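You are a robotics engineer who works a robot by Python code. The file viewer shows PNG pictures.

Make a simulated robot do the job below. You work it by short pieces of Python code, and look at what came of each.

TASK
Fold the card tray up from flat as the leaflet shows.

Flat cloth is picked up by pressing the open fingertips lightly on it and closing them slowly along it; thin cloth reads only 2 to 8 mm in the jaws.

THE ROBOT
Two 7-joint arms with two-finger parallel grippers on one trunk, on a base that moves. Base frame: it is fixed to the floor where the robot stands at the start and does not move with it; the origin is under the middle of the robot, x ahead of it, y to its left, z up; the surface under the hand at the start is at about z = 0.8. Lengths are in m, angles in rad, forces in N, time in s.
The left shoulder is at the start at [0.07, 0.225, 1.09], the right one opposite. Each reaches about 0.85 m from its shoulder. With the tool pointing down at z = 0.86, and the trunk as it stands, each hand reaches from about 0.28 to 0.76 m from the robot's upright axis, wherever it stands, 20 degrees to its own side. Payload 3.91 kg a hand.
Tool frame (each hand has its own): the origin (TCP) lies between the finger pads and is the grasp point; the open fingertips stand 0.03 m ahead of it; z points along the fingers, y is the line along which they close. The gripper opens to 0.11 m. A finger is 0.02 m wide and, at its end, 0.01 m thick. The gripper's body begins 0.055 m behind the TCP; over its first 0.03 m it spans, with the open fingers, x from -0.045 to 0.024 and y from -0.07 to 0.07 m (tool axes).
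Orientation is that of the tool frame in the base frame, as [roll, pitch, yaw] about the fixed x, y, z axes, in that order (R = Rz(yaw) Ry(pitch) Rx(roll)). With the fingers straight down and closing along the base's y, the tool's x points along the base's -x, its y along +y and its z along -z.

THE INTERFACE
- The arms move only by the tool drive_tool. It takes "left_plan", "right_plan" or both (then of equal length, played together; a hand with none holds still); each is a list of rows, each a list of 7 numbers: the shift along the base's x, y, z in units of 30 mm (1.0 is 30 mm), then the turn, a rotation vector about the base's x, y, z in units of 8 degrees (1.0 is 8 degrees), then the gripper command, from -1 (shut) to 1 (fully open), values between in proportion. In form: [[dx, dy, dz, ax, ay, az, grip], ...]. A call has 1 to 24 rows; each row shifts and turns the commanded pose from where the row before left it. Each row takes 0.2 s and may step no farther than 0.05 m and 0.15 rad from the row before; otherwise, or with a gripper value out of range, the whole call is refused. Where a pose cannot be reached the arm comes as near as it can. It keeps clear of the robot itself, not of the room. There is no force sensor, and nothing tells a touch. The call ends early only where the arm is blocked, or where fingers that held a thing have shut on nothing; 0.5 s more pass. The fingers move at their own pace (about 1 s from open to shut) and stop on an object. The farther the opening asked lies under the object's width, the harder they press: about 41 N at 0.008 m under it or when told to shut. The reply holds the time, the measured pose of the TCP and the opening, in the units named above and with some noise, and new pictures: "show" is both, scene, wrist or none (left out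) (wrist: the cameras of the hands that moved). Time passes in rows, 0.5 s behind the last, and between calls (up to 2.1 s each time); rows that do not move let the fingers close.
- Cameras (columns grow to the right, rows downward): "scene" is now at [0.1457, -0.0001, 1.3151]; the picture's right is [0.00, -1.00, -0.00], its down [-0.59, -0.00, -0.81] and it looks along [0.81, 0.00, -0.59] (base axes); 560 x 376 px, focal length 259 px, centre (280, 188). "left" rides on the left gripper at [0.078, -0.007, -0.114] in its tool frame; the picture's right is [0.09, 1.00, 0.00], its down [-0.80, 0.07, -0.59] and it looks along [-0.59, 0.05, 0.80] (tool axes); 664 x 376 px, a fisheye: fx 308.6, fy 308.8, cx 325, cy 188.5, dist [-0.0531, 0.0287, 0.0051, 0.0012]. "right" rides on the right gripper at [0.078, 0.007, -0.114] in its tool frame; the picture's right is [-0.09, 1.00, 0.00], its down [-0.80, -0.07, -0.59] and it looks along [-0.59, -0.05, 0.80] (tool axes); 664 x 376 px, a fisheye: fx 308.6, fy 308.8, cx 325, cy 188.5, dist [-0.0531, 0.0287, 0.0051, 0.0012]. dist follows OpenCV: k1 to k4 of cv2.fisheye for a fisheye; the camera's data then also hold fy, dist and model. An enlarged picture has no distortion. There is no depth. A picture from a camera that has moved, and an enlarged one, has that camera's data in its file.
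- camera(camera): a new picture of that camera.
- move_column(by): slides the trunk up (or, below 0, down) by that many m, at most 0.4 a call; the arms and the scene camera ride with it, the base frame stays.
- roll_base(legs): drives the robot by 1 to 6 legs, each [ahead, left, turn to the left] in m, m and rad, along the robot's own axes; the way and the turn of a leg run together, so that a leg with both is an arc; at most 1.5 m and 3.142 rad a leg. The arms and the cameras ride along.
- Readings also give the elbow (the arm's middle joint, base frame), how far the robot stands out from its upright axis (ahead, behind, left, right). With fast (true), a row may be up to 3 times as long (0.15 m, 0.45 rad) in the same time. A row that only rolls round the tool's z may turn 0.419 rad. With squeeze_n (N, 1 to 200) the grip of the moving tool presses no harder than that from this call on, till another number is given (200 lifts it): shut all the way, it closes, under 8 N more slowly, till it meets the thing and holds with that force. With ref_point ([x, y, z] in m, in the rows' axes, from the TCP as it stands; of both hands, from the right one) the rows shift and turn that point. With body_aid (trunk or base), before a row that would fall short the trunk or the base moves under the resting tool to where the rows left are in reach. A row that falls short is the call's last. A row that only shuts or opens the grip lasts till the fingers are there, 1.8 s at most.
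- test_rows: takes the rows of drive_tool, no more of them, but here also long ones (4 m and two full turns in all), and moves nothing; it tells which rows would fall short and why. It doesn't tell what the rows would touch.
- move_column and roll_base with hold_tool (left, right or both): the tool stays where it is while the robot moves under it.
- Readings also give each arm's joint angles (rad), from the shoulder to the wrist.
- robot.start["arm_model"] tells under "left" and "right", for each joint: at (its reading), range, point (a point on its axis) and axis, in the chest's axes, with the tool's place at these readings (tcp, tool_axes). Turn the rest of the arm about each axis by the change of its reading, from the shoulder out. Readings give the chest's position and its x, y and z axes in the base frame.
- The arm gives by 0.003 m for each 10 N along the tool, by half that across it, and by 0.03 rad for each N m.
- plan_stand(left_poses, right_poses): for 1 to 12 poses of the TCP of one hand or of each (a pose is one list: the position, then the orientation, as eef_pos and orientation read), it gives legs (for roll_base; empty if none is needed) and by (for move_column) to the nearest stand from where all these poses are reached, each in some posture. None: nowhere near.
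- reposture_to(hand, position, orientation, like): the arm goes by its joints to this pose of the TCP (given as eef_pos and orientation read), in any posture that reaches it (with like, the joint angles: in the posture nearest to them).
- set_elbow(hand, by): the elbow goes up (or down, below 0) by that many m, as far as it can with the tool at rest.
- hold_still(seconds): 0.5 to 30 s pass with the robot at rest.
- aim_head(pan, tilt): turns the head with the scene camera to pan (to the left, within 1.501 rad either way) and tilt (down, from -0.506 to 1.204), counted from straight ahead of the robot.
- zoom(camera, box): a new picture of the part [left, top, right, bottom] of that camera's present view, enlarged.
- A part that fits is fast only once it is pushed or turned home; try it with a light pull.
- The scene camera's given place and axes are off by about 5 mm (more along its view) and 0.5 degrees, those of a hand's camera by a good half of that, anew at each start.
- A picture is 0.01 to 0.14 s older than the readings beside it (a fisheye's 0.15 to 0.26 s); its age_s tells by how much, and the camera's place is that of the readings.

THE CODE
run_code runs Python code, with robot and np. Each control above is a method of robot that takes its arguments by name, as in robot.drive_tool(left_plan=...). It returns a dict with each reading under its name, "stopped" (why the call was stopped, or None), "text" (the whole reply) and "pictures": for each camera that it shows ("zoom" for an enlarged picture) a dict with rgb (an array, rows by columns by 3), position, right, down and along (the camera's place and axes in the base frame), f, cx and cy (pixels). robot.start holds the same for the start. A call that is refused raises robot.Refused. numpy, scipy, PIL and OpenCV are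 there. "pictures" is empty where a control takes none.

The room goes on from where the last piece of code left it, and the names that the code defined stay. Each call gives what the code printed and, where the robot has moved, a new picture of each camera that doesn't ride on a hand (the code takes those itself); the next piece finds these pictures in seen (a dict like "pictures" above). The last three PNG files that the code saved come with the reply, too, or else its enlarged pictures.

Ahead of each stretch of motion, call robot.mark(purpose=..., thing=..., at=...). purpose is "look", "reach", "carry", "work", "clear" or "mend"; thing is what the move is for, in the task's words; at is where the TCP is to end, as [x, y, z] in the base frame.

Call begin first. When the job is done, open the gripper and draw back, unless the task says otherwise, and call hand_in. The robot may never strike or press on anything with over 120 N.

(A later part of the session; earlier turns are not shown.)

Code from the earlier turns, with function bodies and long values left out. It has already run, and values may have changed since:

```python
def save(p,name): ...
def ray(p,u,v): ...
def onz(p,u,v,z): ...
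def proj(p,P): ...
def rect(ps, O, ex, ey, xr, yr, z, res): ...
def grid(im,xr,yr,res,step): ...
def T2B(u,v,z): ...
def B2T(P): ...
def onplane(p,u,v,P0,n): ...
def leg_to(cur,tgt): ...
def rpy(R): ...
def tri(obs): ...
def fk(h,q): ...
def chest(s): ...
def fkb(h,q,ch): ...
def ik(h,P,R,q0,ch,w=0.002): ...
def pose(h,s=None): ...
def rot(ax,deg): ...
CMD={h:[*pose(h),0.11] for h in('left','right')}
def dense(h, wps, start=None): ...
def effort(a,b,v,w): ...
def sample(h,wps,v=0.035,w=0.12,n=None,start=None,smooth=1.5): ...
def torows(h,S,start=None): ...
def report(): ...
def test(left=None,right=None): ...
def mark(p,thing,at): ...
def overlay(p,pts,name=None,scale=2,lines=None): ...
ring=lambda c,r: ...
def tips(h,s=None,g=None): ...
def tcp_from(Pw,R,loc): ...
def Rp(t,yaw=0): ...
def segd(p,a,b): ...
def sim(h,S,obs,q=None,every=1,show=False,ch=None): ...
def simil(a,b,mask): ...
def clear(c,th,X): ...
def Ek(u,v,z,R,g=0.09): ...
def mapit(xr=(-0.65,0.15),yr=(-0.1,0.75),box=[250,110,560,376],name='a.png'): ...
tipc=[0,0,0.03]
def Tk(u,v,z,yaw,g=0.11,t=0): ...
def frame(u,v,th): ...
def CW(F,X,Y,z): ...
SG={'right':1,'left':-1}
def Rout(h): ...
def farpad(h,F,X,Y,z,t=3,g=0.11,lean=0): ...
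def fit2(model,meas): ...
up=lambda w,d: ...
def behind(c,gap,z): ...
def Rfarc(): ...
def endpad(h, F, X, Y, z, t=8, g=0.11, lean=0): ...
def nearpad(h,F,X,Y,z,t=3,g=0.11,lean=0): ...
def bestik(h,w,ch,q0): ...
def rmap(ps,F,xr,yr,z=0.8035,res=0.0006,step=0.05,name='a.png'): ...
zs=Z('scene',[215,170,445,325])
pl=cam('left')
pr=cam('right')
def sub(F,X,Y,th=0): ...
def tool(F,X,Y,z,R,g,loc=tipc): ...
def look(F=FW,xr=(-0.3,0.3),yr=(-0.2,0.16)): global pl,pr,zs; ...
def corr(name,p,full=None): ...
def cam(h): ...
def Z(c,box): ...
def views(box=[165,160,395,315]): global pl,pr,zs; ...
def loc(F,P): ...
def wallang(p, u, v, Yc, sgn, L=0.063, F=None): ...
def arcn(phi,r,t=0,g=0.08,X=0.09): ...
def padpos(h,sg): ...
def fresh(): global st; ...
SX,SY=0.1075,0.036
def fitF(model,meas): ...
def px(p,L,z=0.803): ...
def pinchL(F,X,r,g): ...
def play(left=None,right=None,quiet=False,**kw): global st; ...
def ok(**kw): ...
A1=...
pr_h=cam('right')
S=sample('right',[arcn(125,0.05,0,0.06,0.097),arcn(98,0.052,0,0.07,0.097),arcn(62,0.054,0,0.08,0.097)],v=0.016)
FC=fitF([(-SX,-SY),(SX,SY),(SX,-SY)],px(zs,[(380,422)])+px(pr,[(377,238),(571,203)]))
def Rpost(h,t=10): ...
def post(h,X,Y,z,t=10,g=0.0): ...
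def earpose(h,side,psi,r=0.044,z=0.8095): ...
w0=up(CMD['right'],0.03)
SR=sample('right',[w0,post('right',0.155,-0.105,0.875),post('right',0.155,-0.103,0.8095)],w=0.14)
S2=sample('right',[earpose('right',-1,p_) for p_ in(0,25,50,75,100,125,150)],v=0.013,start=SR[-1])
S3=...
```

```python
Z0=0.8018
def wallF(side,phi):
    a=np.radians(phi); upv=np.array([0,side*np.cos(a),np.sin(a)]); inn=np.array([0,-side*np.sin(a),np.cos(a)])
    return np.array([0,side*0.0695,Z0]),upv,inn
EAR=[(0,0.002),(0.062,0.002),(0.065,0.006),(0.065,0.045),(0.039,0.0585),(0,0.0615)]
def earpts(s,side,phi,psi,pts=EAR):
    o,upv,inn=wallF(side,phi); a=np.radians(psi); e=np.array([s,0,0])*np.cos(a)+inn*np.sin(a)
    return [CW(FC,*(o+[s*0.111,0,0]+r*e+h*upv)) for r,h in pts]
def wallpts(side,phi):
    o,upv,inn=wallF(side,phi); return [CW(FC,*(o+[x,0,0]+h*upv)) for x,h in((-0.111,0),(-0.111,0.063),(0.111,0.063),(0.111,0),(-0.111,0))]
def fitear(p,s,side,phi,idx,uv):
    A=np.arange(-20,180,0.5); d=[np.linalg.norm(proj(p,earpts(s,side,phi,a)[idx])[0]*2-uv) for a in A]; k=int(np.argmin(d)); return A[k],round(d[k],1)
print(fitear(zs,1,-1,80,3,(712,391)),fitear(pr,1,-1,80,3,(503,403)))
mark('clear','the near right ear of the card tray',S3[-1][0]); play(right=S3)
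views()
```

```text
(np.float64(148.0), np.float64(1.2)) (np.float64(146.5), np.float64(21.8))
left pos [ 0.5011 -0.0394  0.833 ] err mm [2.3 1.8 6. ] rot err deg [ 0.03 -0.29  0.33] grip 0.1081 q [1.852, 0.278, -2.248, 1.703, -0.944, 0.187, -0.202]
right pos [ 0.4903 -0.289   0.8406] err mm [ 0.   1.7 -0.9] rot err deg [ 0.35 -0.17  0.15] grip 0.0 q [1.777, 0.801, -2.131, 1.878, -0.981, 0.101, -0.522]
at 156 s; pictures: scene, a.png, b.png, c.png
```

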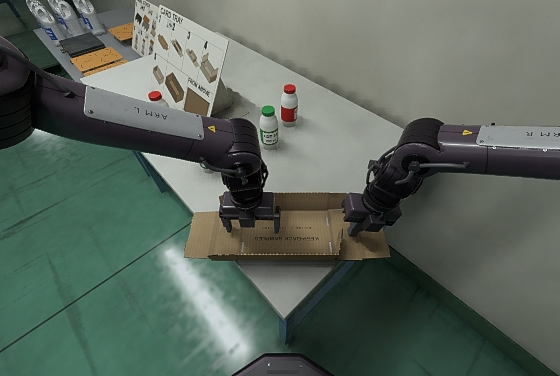

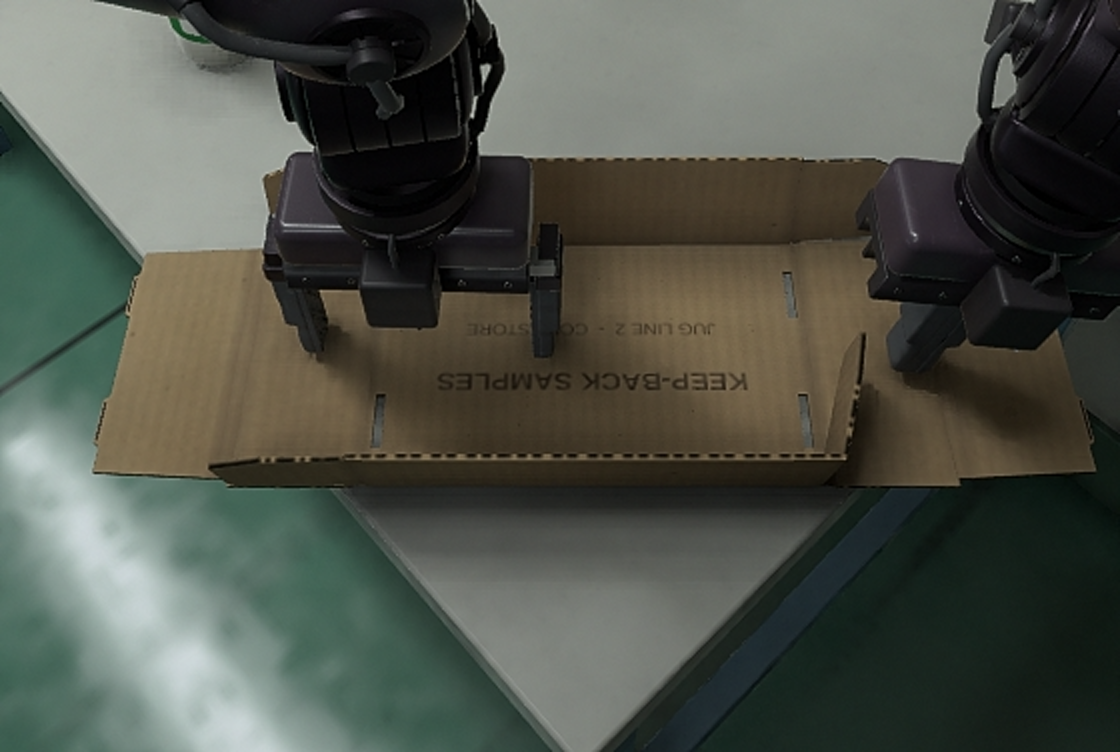

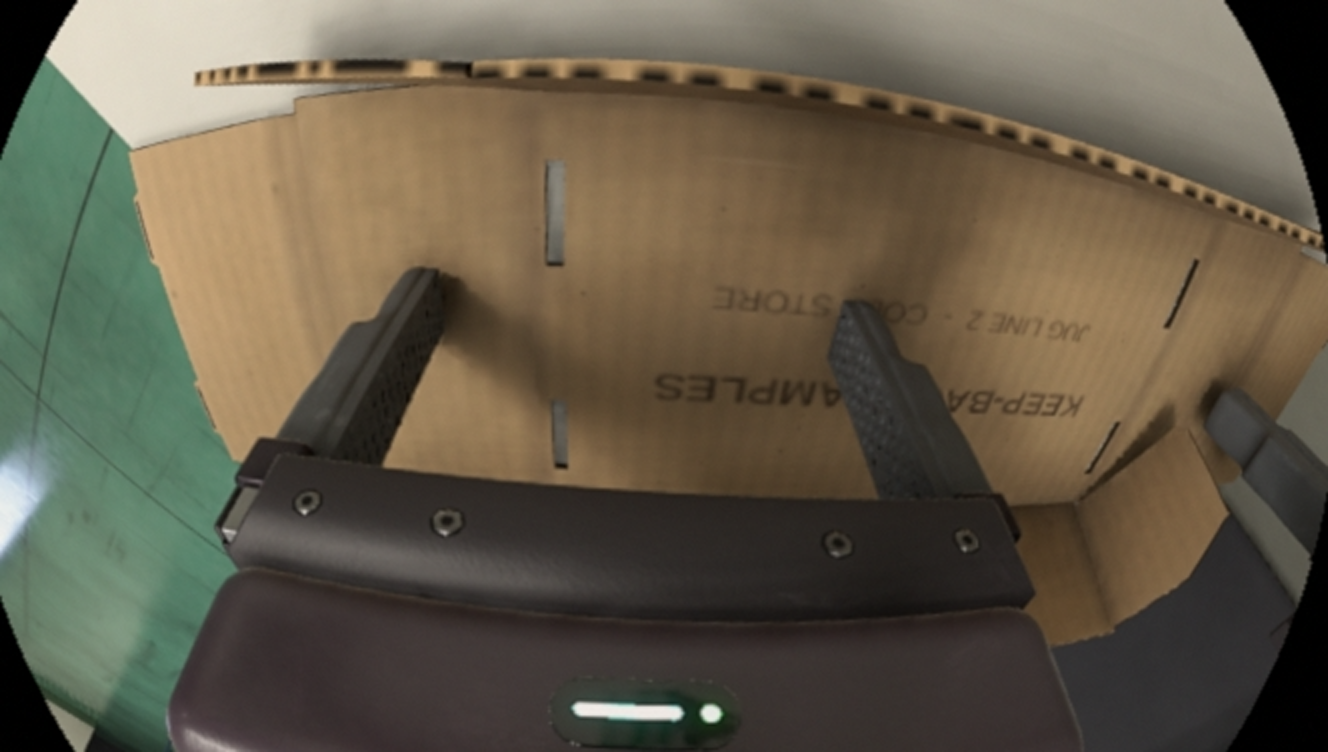

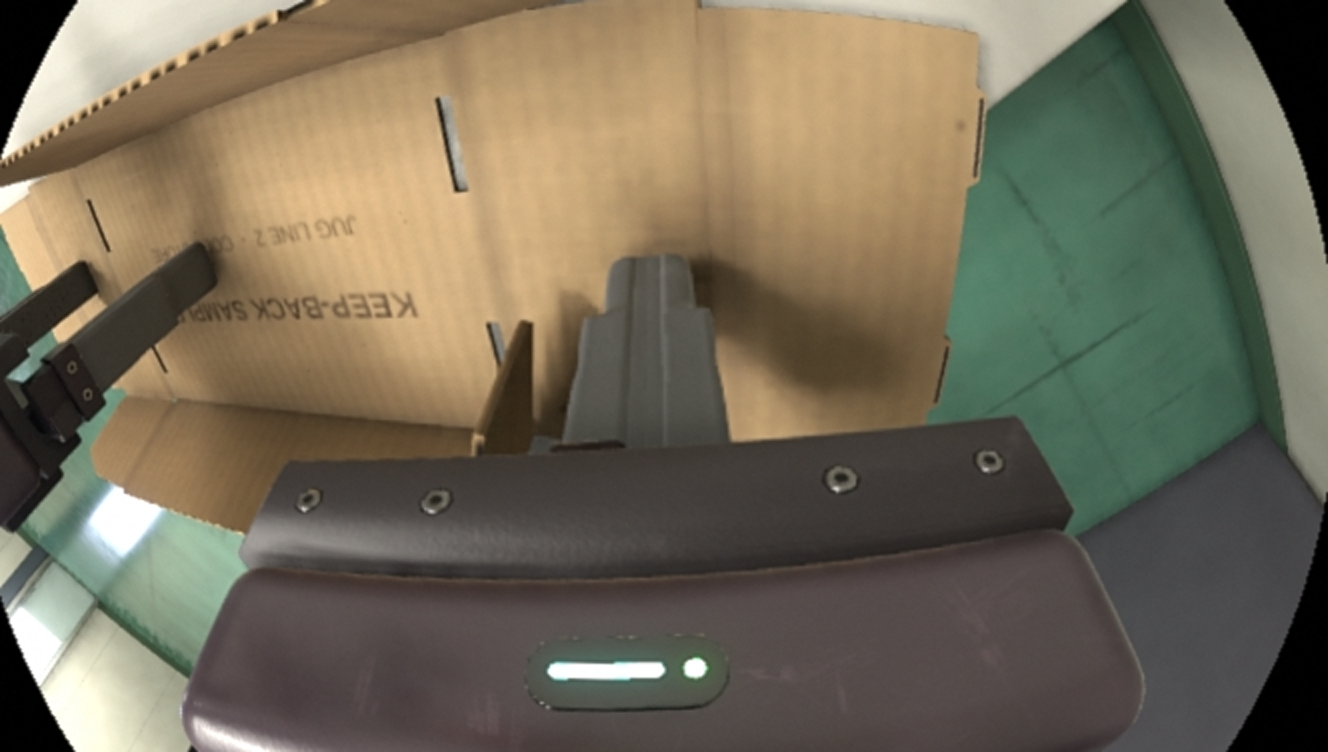

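```python
print(fitear(zs,1,-1,79,3,(863,336)))
def ear_fold(h,side,top=161,hold=9,frm=0,start=None):
    A=[earpose(h,side,p_) for p_ in np.linspace(frm,top,max(3,int((top-frm)/22)+1))]
    S=sample(h,A,v=0.014,start=start); S+=[S[-1]]*hold
    return S+sample(h,[earpose(h,side,p_,0.046) for p_ in(135,108,80)]+[post(h,0.142,side*0.012,0.8105)],v=0.02,start=S[-1])
SR=sample('right',[post('right',0.198,0.05,0.815),post('right',0.198,0.112,0.815),post('right',0.155,0.112,0.8095)])
S2=ear_fold('right',1,frm=-10,hold=19,start=SR[-1])
if ok(right=SR+S2):
    mark('reach','the far right ear of the card tray',SR[-1][0]); play(right=SR,quiet=True)
    mark('work','the far right ear of the card tray',S2[-1][0]); play(right=S2)
    views()
```

```text
(np.float64(73.5), np.float64(2.3))
every row is in reach
left pos [ 0.5007 -0.0395  0.833 ] err mm [1.9 1.7 6. ] rot err deg [ 0.09 -0.12 -0.18] grip 0.1081 q [1.847, 0.274, -2.251, 1.7, -0.939, 0.183, -0.211]
right pos [ 0.5077 -0.2722  0.8406] err mm [0.8 0.1 0.6] rot err deg [ 0.29 -0.17  0.21] grip 0.0 q [1.74, 0.726, -2.1, 1.798, -0.981, 0.115, -0.513]
at 166 s; pictures: scene, a.png, b.png, c.png
```

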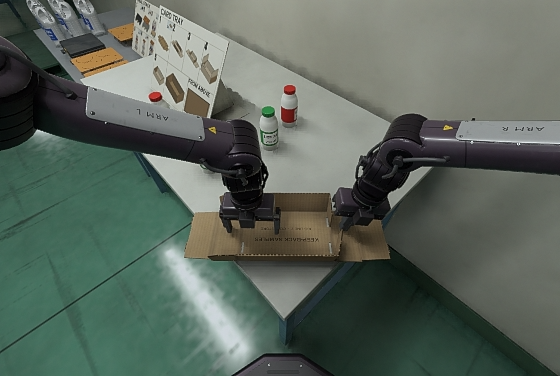

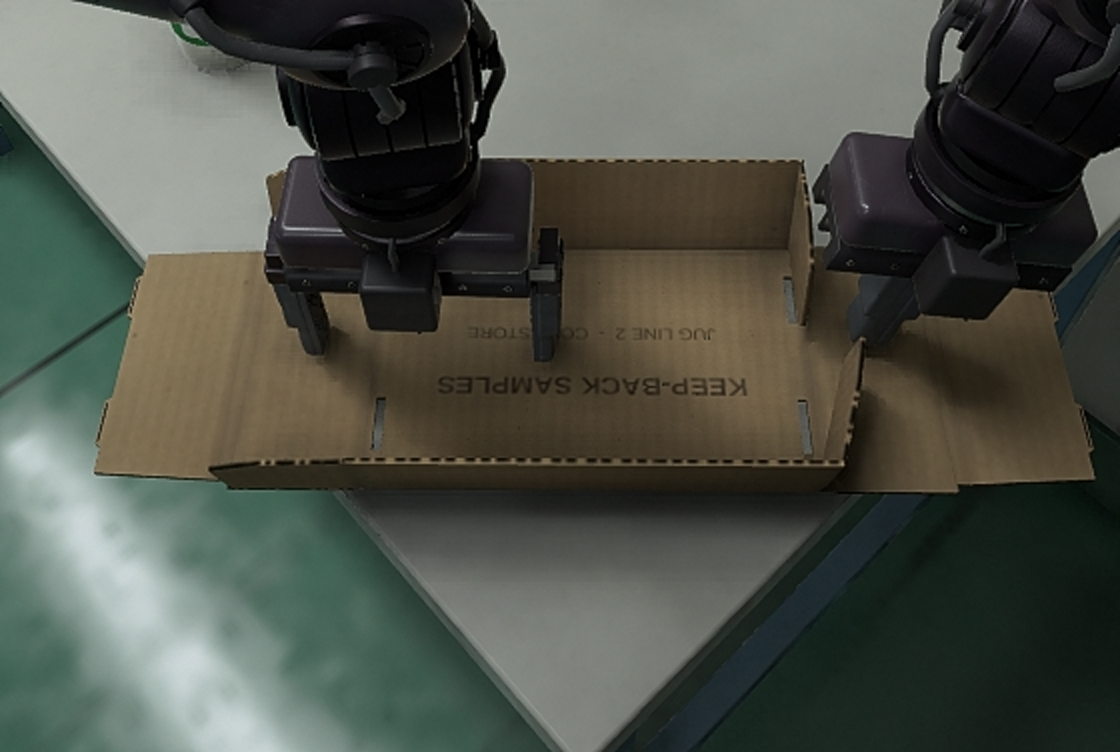

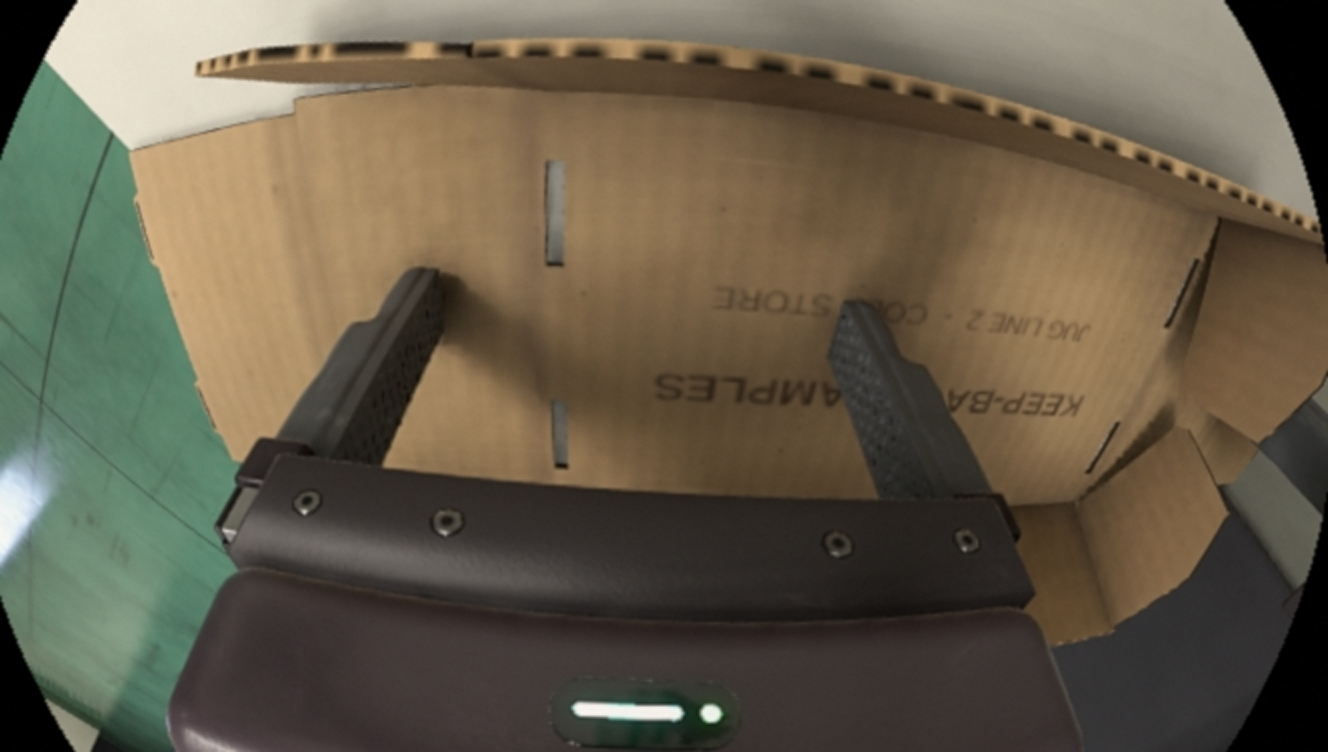

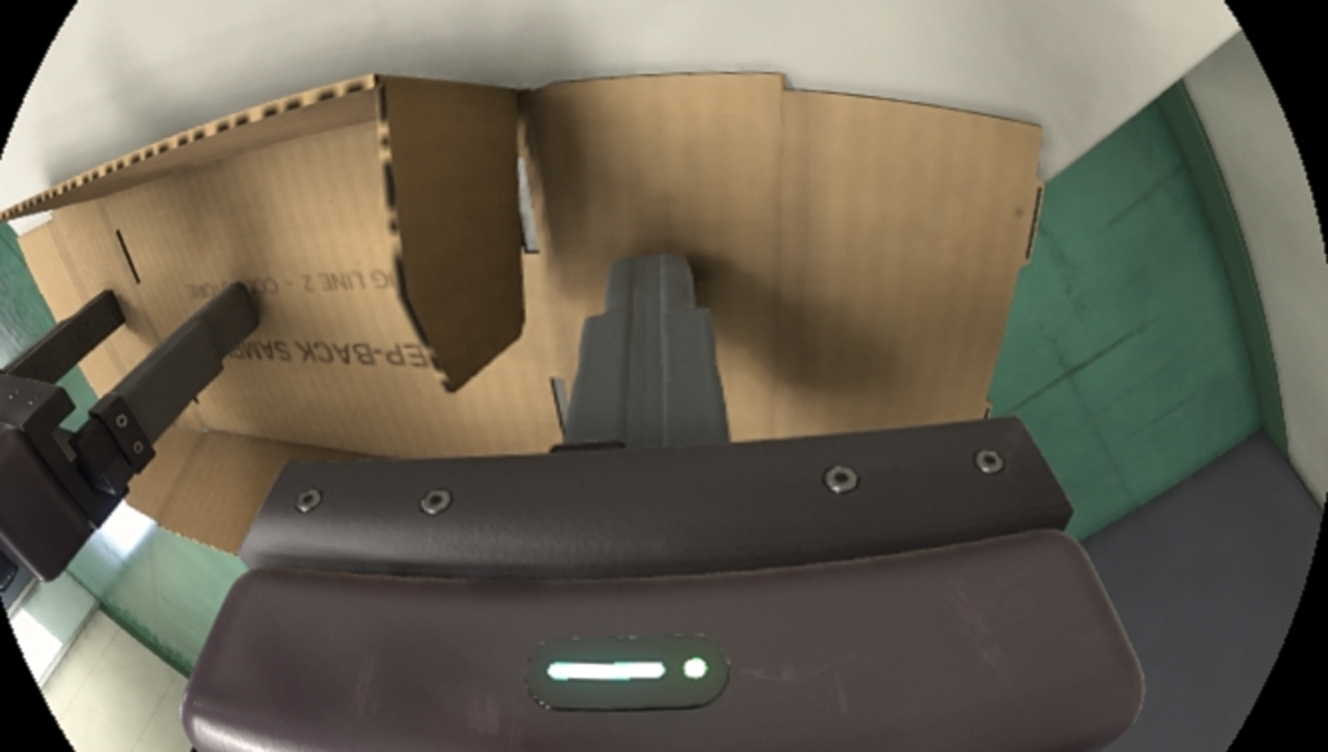

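```python
FC=fitF([(-SX,-SY),(SX,-SY),(SX,SY)],px(zs,[(379,423),(806,427),(790,300)]))
def fitwall(p,side,idx,uv):
    A=np.arange(40,140,0.25); d=[np.linalg.norm(proj(p,wallpts(side,a)[idx])[0]*2-uv) for a in A]; k=int(np.argmin(d)); return float(A[k]),round(float(d[k]),1)
print('far wall',fitwall(pr,1,2,(374,80)),fitwall(pl,1,1,(473,49)),'near',fitwall(zs,-1,2,(843,464)))
print('far ear',fitear(pr,1,1,78,3,(450,388)),fitear(zs,1,1,78,2,(808,322)))
L=[wallpts(1,78),wallpts(-1,78),earpts(1,1,78,93),earpts(1,-1,78,73.5)]
overlay(pr,[],'a.png',lines=L); overlay(zs,[],'b.png',lines=L)
```

```text
fit [ 0.0021 -0.0005] 0.73 res mm [[0.3, 0.0], [-0.2, 0.9], [-0.0, -0.9]]
far wall (75.25, 7.0) (79.25, 9.9) near (77.75, 2.9)
far ear (np.float64(95.5), np.float64(11.1)) (np.float64(90.0), np.float64(10.0))
at 166 s; pictures: a.png, b.png
```

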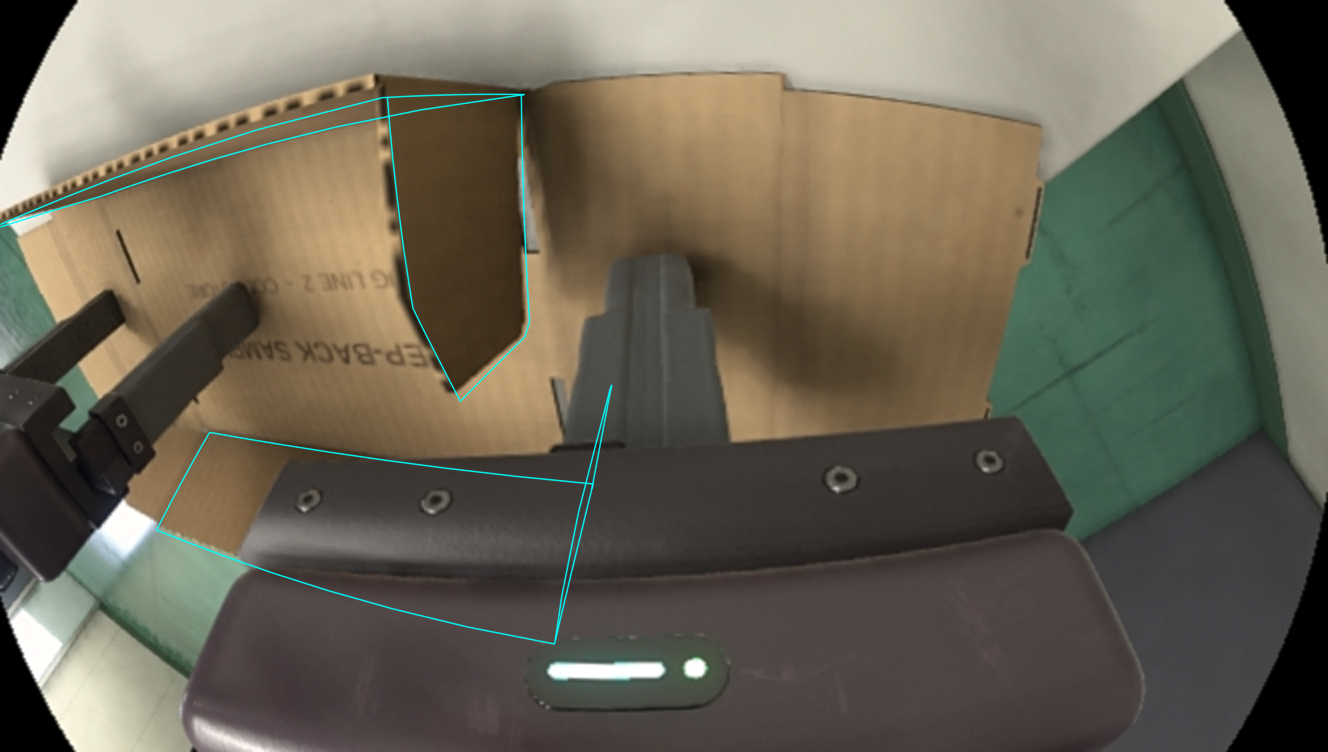

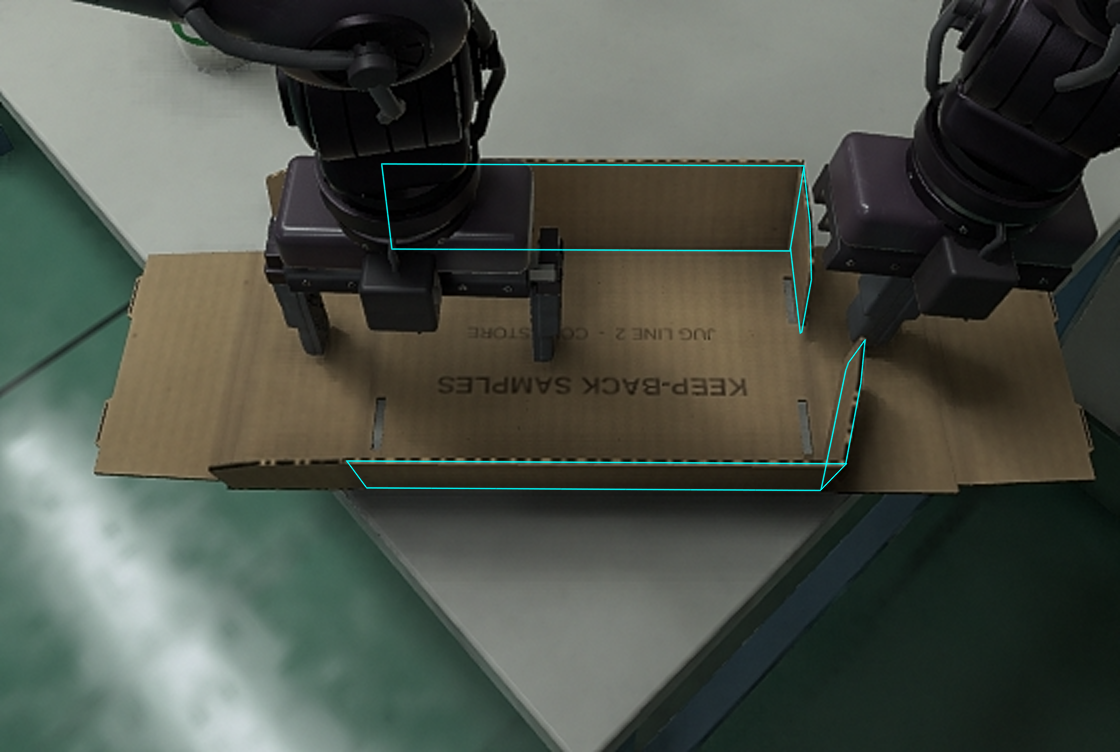

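```python
S0=sample('right',[post('right',0.15,0.0,0.81),post('right',0.147,-0.03,0.8095)],v=0.025,smooth=0.5)
S2=S0+ear_fold('right',-1,top=157,hold=10,frm=70,start=S0[-1])
HOLDR=tool(FC,0.066,0.015,0.798,Rfarc(),0.066)
g_=lambda w,g:[w[0],w[1],g]
SR=sample('right',[post('right',0.14,-0.005,0.885),g_(up(HOLDR,0.09),0.035),g_(up(HOLDR,0.012),0.05)],start=S2[-1])+[up(HOLDR,0.011),up(HOLDR,0.010),up(HOLDR,0.005),HOLDR]
SL=sample('left',[g_(up(CMD['left'],0.085),0.07),post('left',0.155,-0.105,0.885),post('left',0.155,-0.105,0.8095)],n=len(SR))
if ok(right=S2) and ok(right=[S2[-1]]+SR,left=[CMD['left']]+SL):
    mark('work','the near right ear of the card tray',S2[-1][0]); play(right=S2,quiet=True)
    z_=Z('scene',[300,180,390,270]); save(z_,'d.png')
    mark('reach','the near left ear of the card tray',SL[-1][0]); play(right=SR,left=SL)
    views(); save(z_,'b.png')
```

```text
every row is in reach
every row is in reach
left pos [0.3848 0.0338 0.8399] err mm [-0.1  0.8  0.9] rot err deg [-0.29 -0.   -0.21] grip 0.0 q [1.789, 0.873, -2.171, 2.21, -0.969, -0.082, -0.337]
right pos [ 0.5082 -0.1891  0.8326] err mm [0.4 2.6 4.6] rot err deg [ 0.04 -0.11  0.07] grip 0.0668 q [1.726, 0.342, -2.082, 1.651, -1.101, 0.106, -0.264]
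at 176 s; pictures: scene, a.png, c.png, b.png
```

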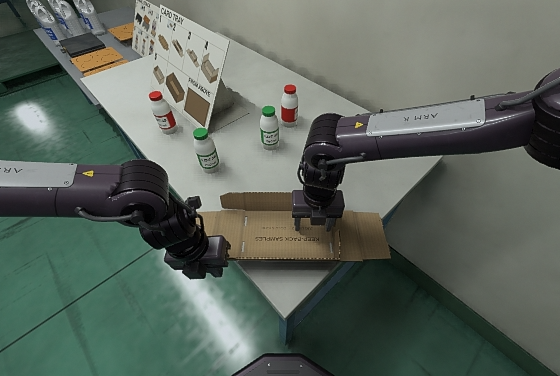

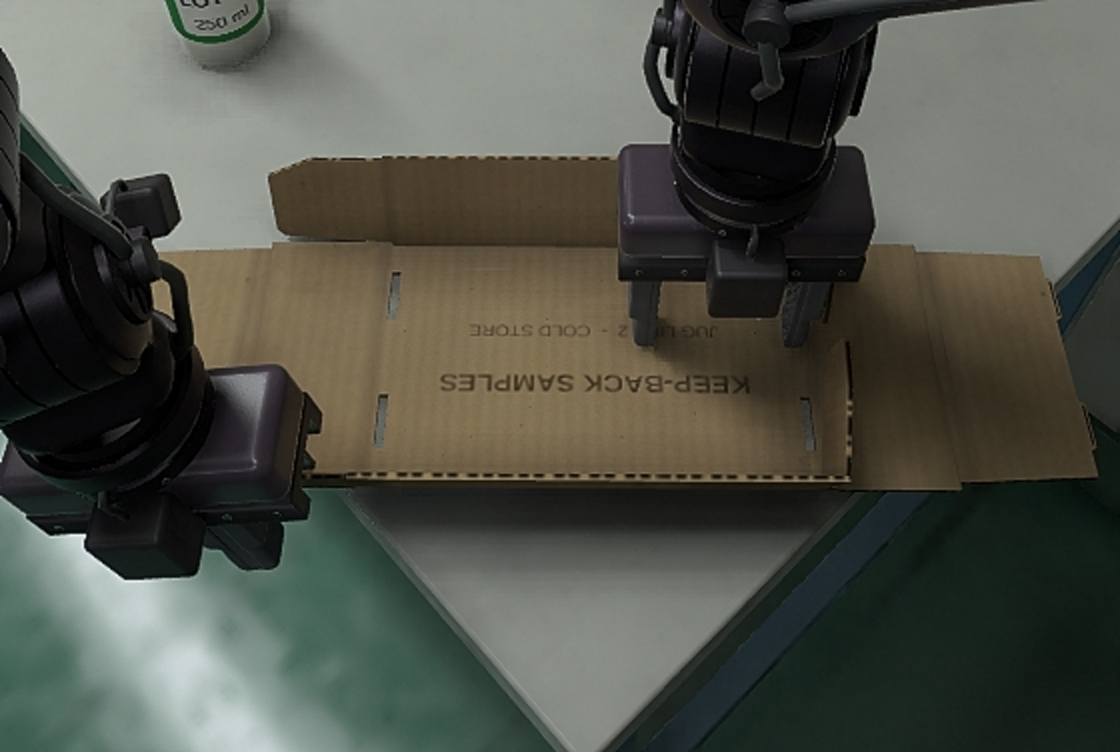

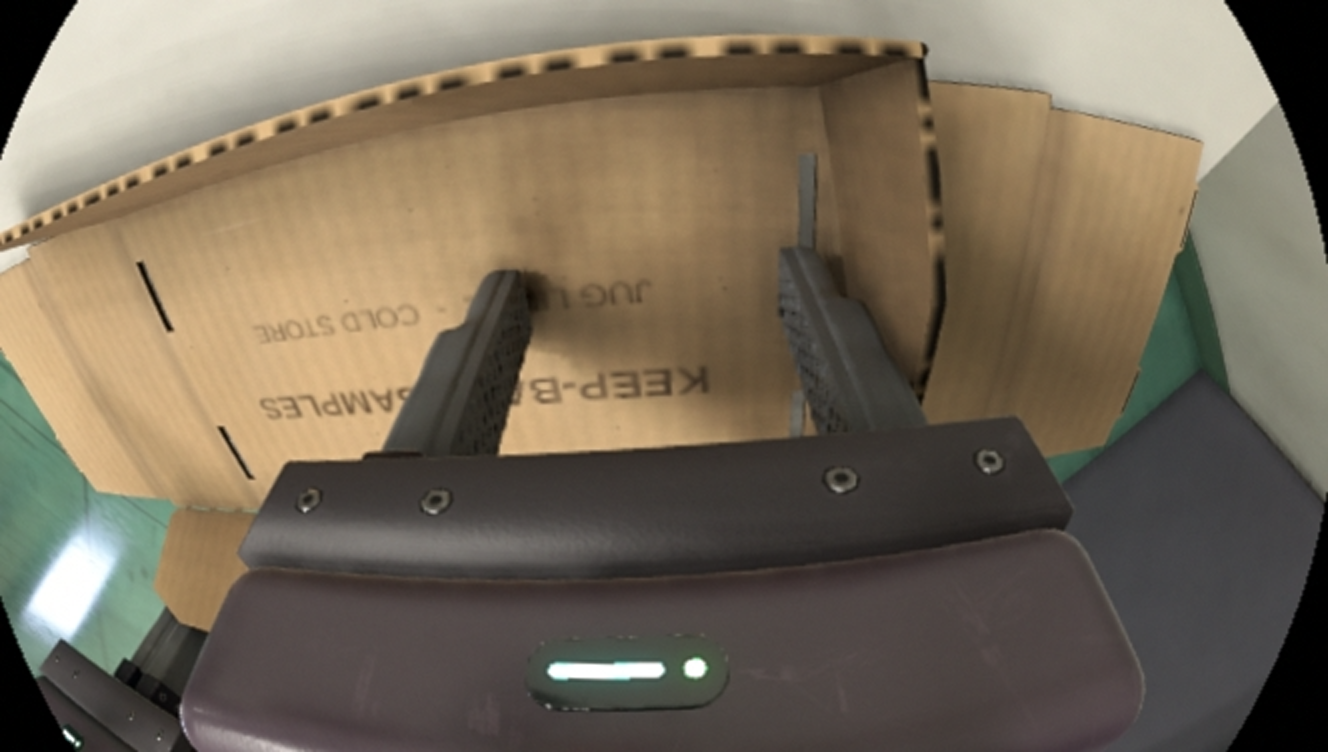

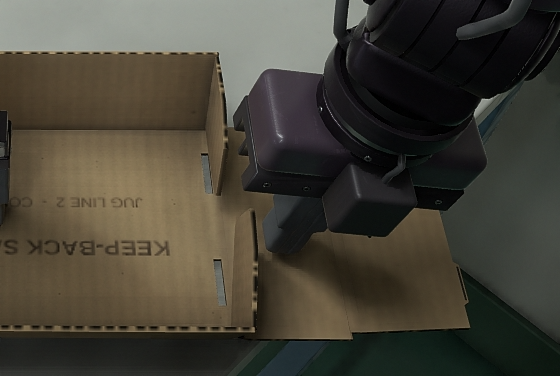

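```python
FC=fitF([(-SX,-SY),(SX,-SY),(-SX,SY)],px(zs,[(381,421),(809,424),(395,295)]))
print(fitwall(zs,-1,2,(848,479)),fitear(zs,1,-1,70,3,(847,343)))
S1=ear_fold('left',-1,top=160,hold=15,frm=-10)
S2=sample('left',[post('left',0.165,0.0,0.812),post('left',0.198,0.05,0.815),post('left',0.198,0.116,0.815),post('left',0.155,0.116,0.8095)],start=S1[-1])
S3=ear_fold('left',1,top=160,hold=15,frm=-15,start=S2[-1])
G2=T2B(-0.478,0.122,0.937)
print(min(np.linalg.norm((s[0]+s[1]@np.array([0.095,-0.007,-0.12])-G2)) for s in S2+S3))
if ok(left=S1) and ok(left=[S1[-1]]+S2+S3):
    mark('work','the near left ear of the card tray',S1[-1][0]); play(left=S1)
    views()
```

```text
fit [ 0.0023 -0.0005] 0.47 res mm [[0.3, 0.8], [-0.3, 0.0], [0.0, -0.8]]
(71.25, 2.5) (np.float64(84.5), np.float64(1.3))
0.03201974302462398
every row is in reach
every row is in reach
left pos [0.4785 0.0235 0.8394] err mm [-0.2  2.4 -0.6] rot err deg [-0.35  0.05  0.05] grip 0.0 q [1.766, 0.702, -2.122, 1.878, -0.96, 0.091, -0.435]
right pos [ 0.5085 -0.189   0.8326] err mm [0.7 2.7 4.6] rot err deg [ 0.09 -0.17 -0.21] grip 0.0668 q [1.726, 0.342, -2.082, 1.651, -1.1, 0.105, -0.262]
at 184 s; pictures: scene, a.png, b.png, c.png
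```

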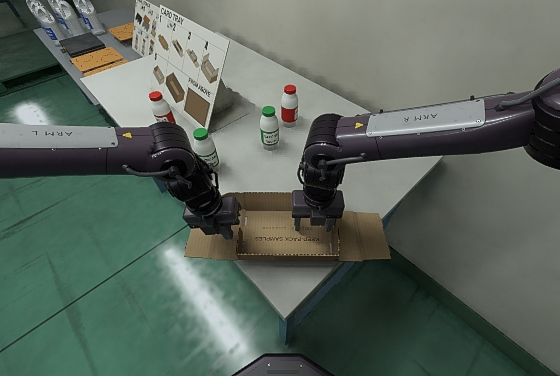

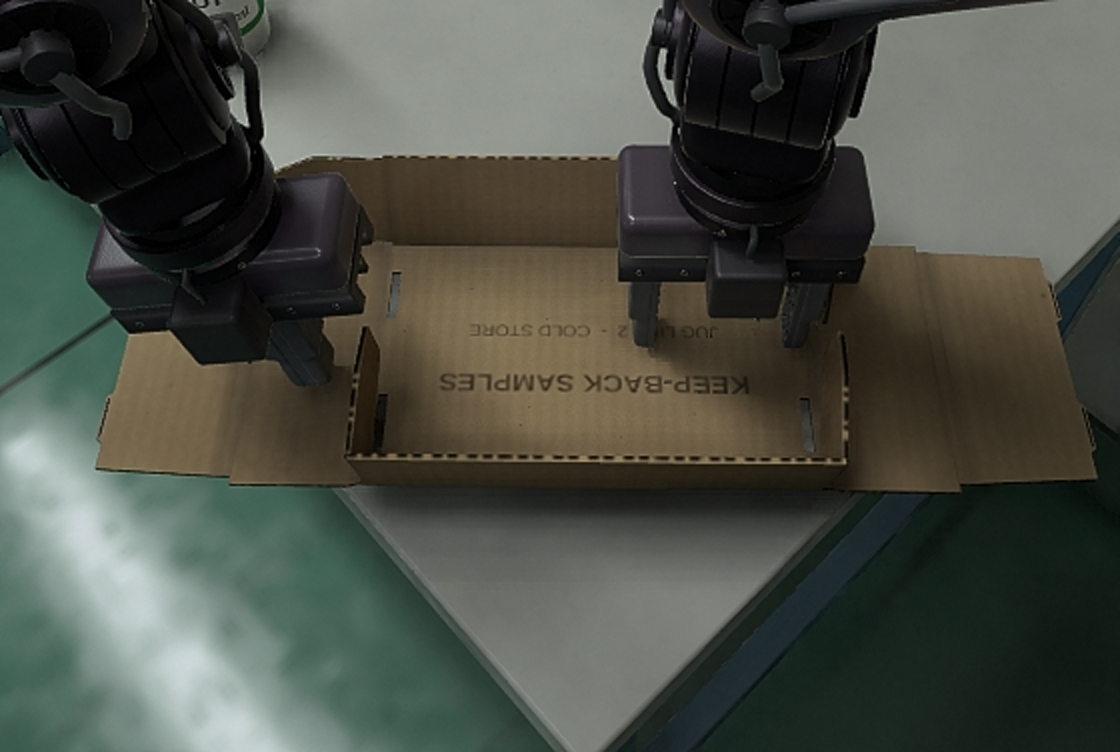

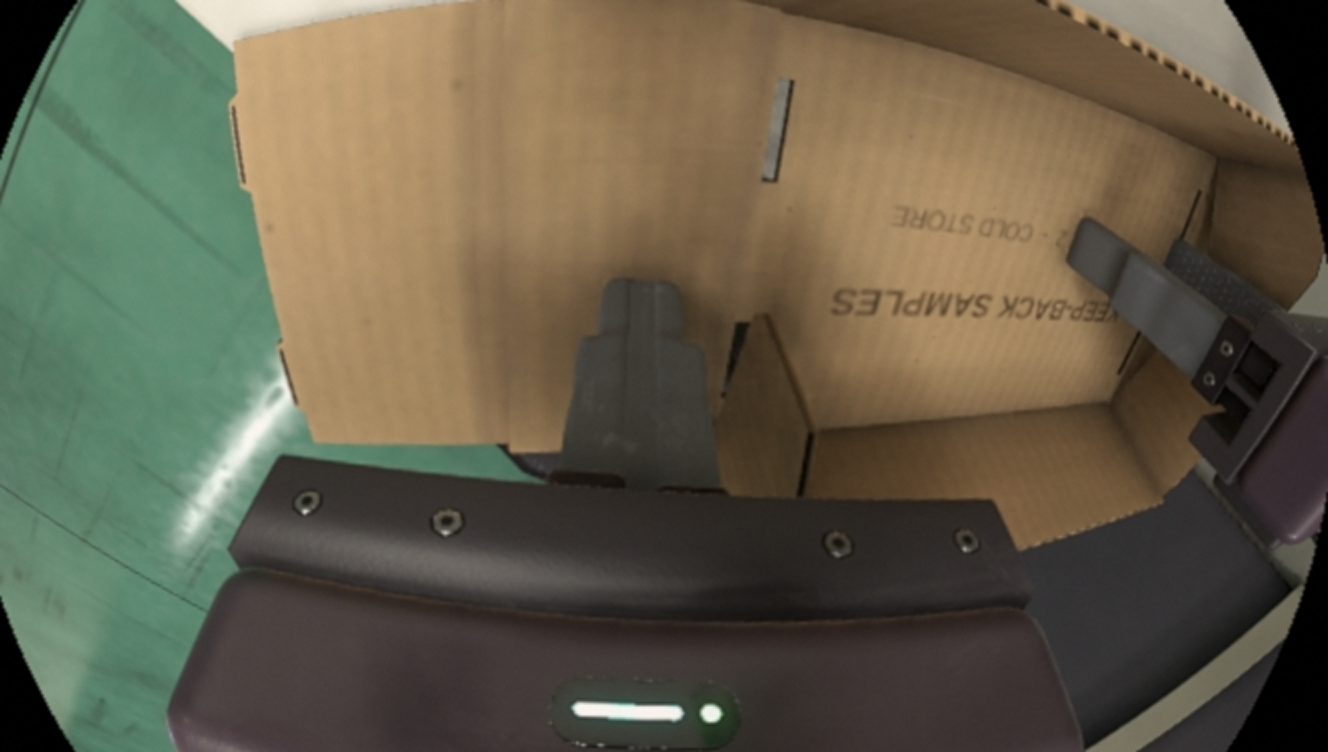

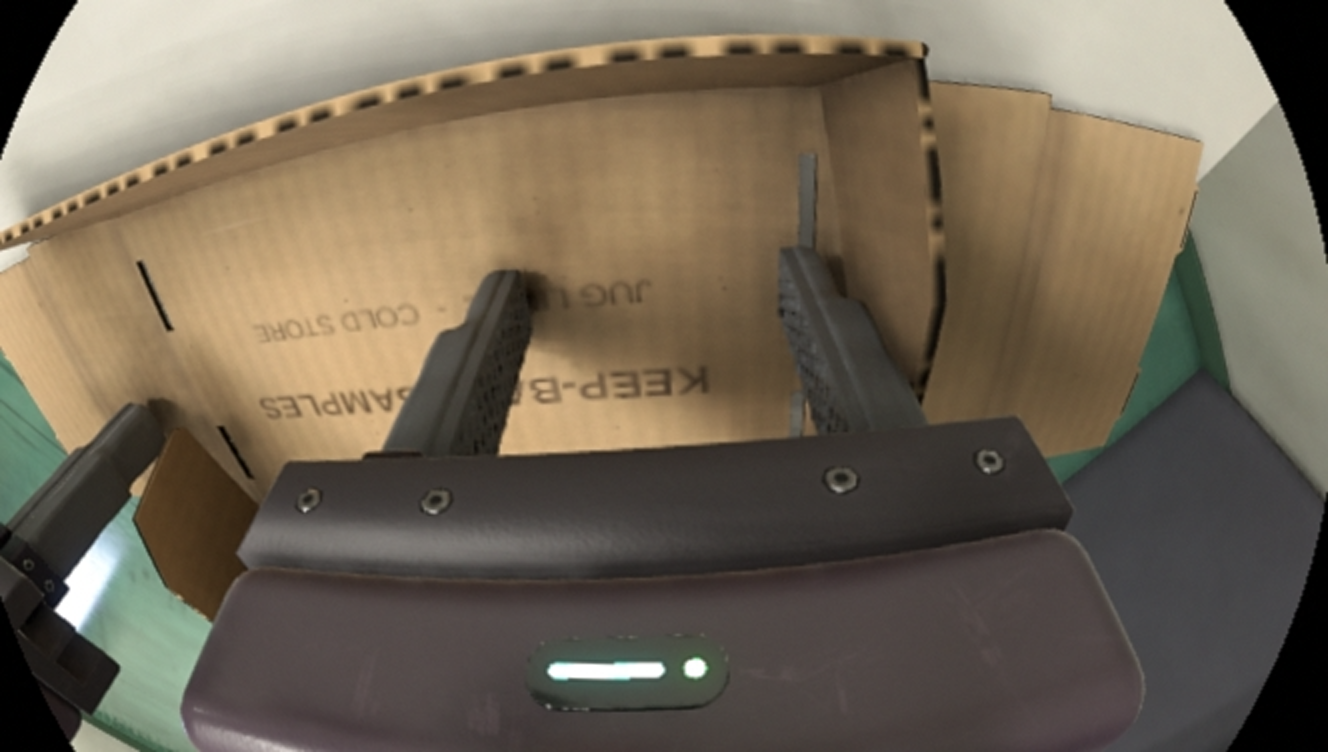

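```python
print(fitear(zs,-1,-1,78,3,(366,328)))
def retilt(w,t):
    P=w[0]+w[1]@np.array(tipc); R=FC[1]@Rpost('left',t); return [tcp_from(P,R,tipc),R,w[2]]
S2=sample('left',[post('left',0.147,0.035,0.885,3),post('left',0.147,0.11,0.885,0),post('left',0.147,0.11,0.8095,0)],v=0.03)
A=[retilt(earpose('left',1,p_),np.clip((p_-15)/6,0,10)) for p_ in np.linspace(-15,158,9)]
S3=sample('left',A,v=0.014,start=S2[-1]); S3+=[S3[-1]]*13
S3+=sample('left',[earpose('left',1,p_,0.046) for p_ in(135,108,80)]+[post('left',0.155,0.012,0.812)],v=0.02,start=S3[-1])
print(min(np.linalg.norm((s[0]+s[1]@np.array([0.095,-0.007,-0.12])-G2)) for s in S2+S3))
if ok(left=S2+S3):
    mark('reach','the far left ear of the card tray',S2[-1][0]); play(left=S2,quiet=True)
    mark('work','the far left ear of the card tray',S3[-1][0]); play(left=S3)
    views()
```

```text
(np.float64(90.0), np.float64(1.1))
0.08358043863434275
every row is in reach
left pos [0.5022 0.036  0.8403] err mm [-0.4  1.7 -1.2] rot err deg [-0.29 -0.06 -0.12] grip 0.0 q [1.765, 0.695, -2.126, 1.792, -0.96, 0.136, -0.501]
right pos [ 0.5085 -0.1889  0.8326] err mm [0.7 2.8 4.6] rot err deg [-0.03 -0.17 -0.04] grip 0.0667 q [1.724, 0.342, -2.082, 1.651, -1.1, 0.103, -0.264]
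at 193 s; pictures: scene, a.png, b.png, c.png
```

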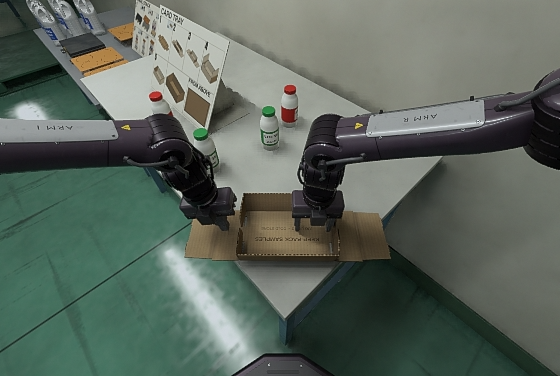

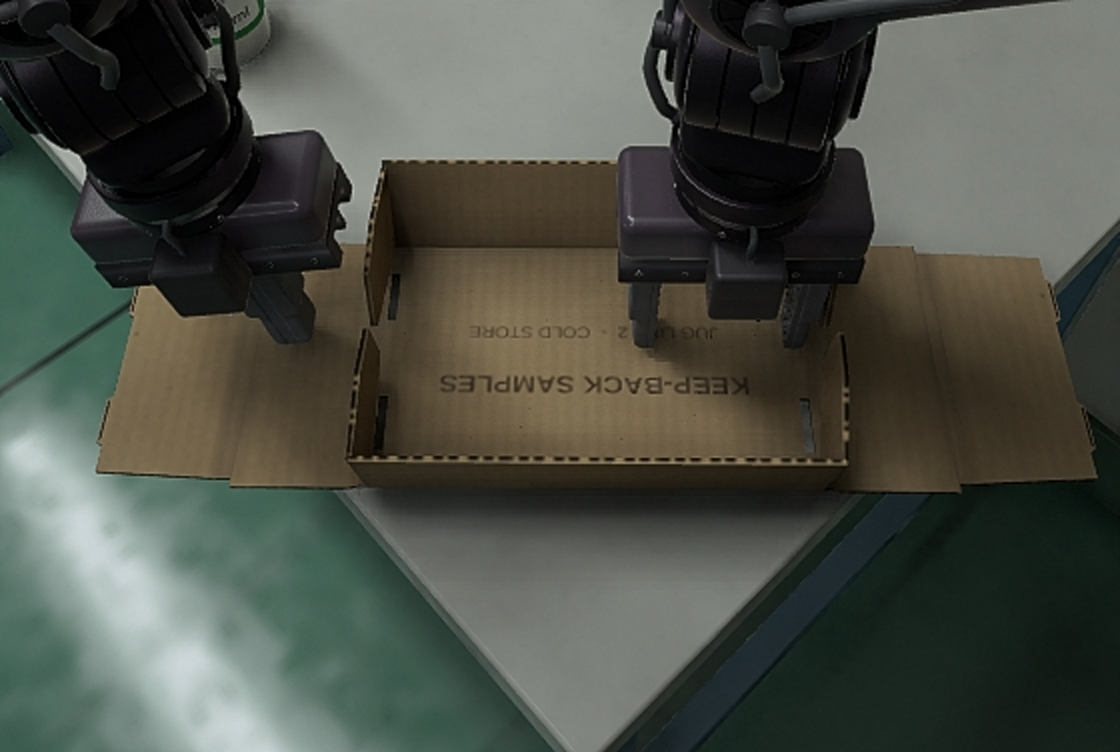

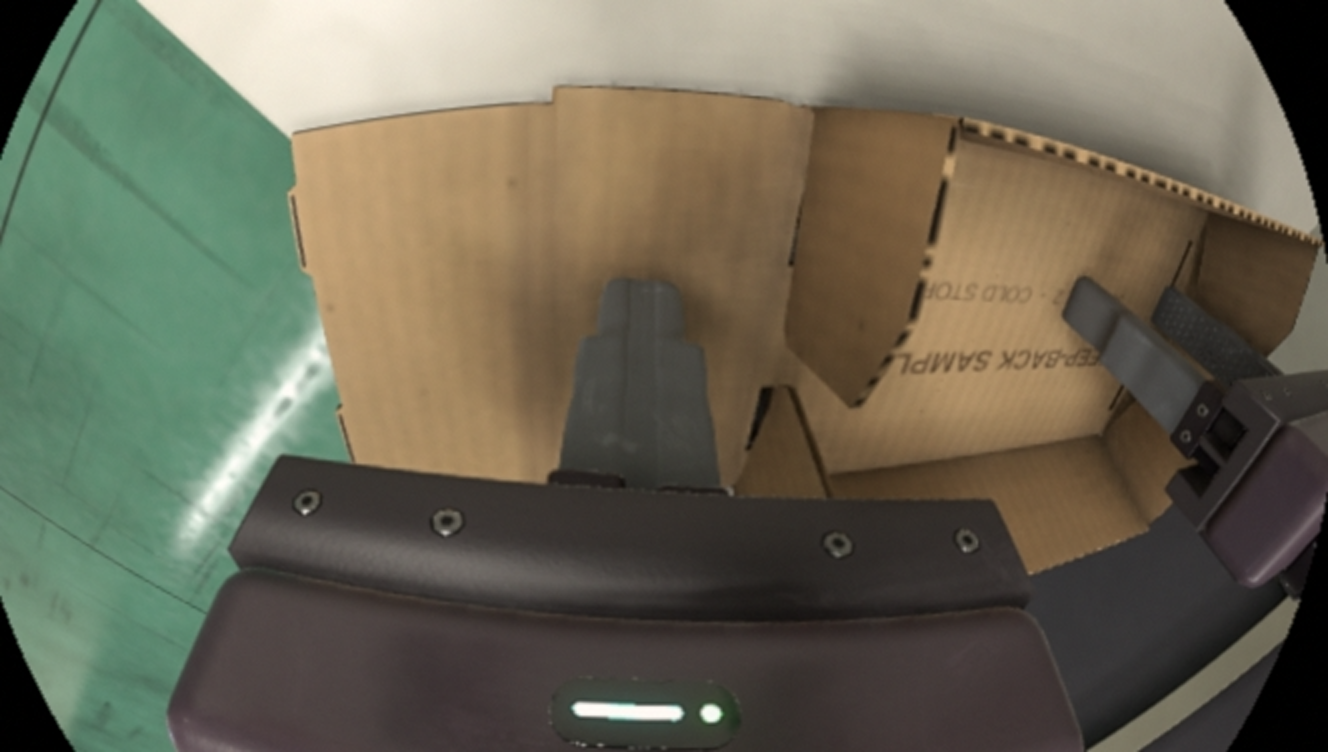

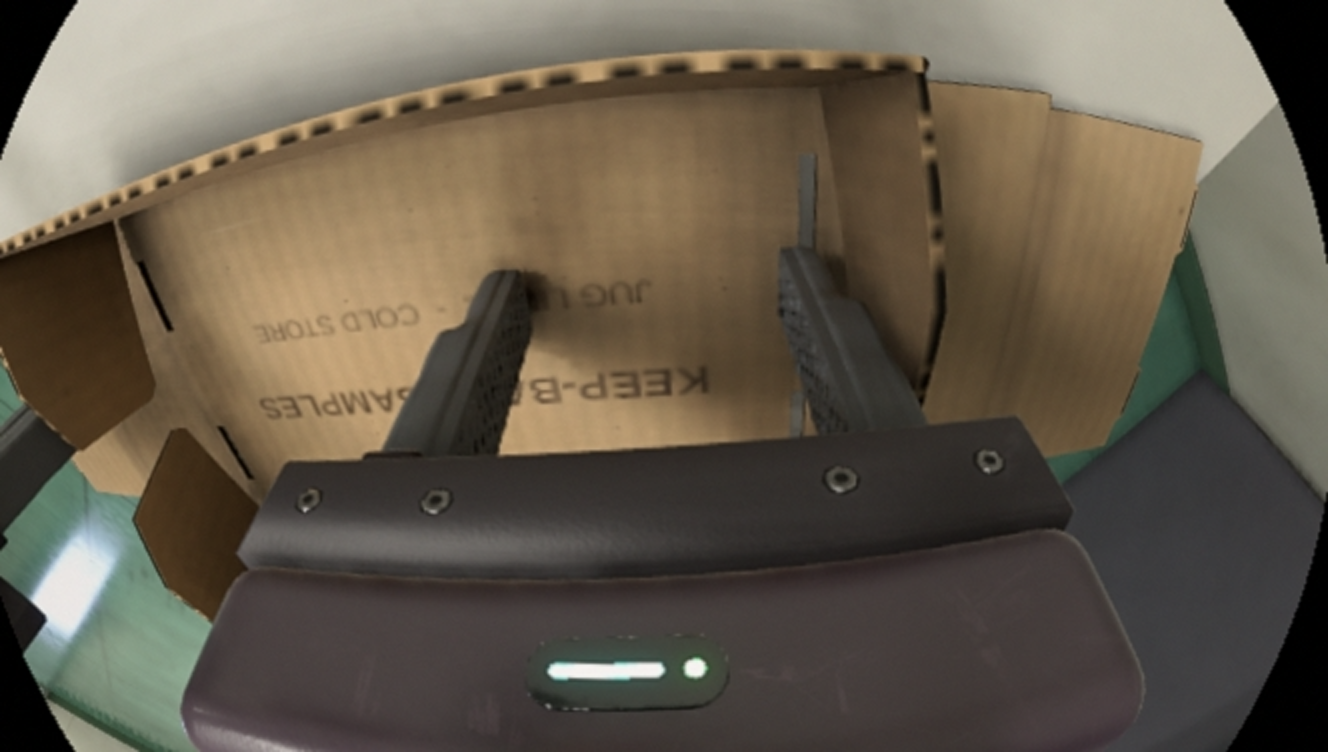

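```python
FC=fitF([(-SX,-SY),(SX,-SY),(-SX,SY)],px(zs,[(381,423),(808,426),(394,297)]))
za=Z('left',[130,30,420,240])
rmap([za],FC,(-0.26,-0.10),(-0.03,0.09),z=0.803,res=0.00014,step=0.01,name='a.png')
zb=Z('right',[380,20,610,240])
rmap([zb],FC,(0.09,0.26),(-0.03,0.09),z=0.803,res=0.00014,step=0.01,name='b.png')
zc2=Z('scene',[325,200,395,270])
rmap([zc2],FC,(0.09,0.26),(-0.08,0.08),z=0.803,res=0.00018,step=0.01,name='c.png')
```

```text
fit [ 0.0019 -0.0006] 0.5 res mm [[0.1, 0.7], [-0.3, 0.1], [0.3, -0.8]]
at 193 s; pictures: a.png, b.png, c.png
```

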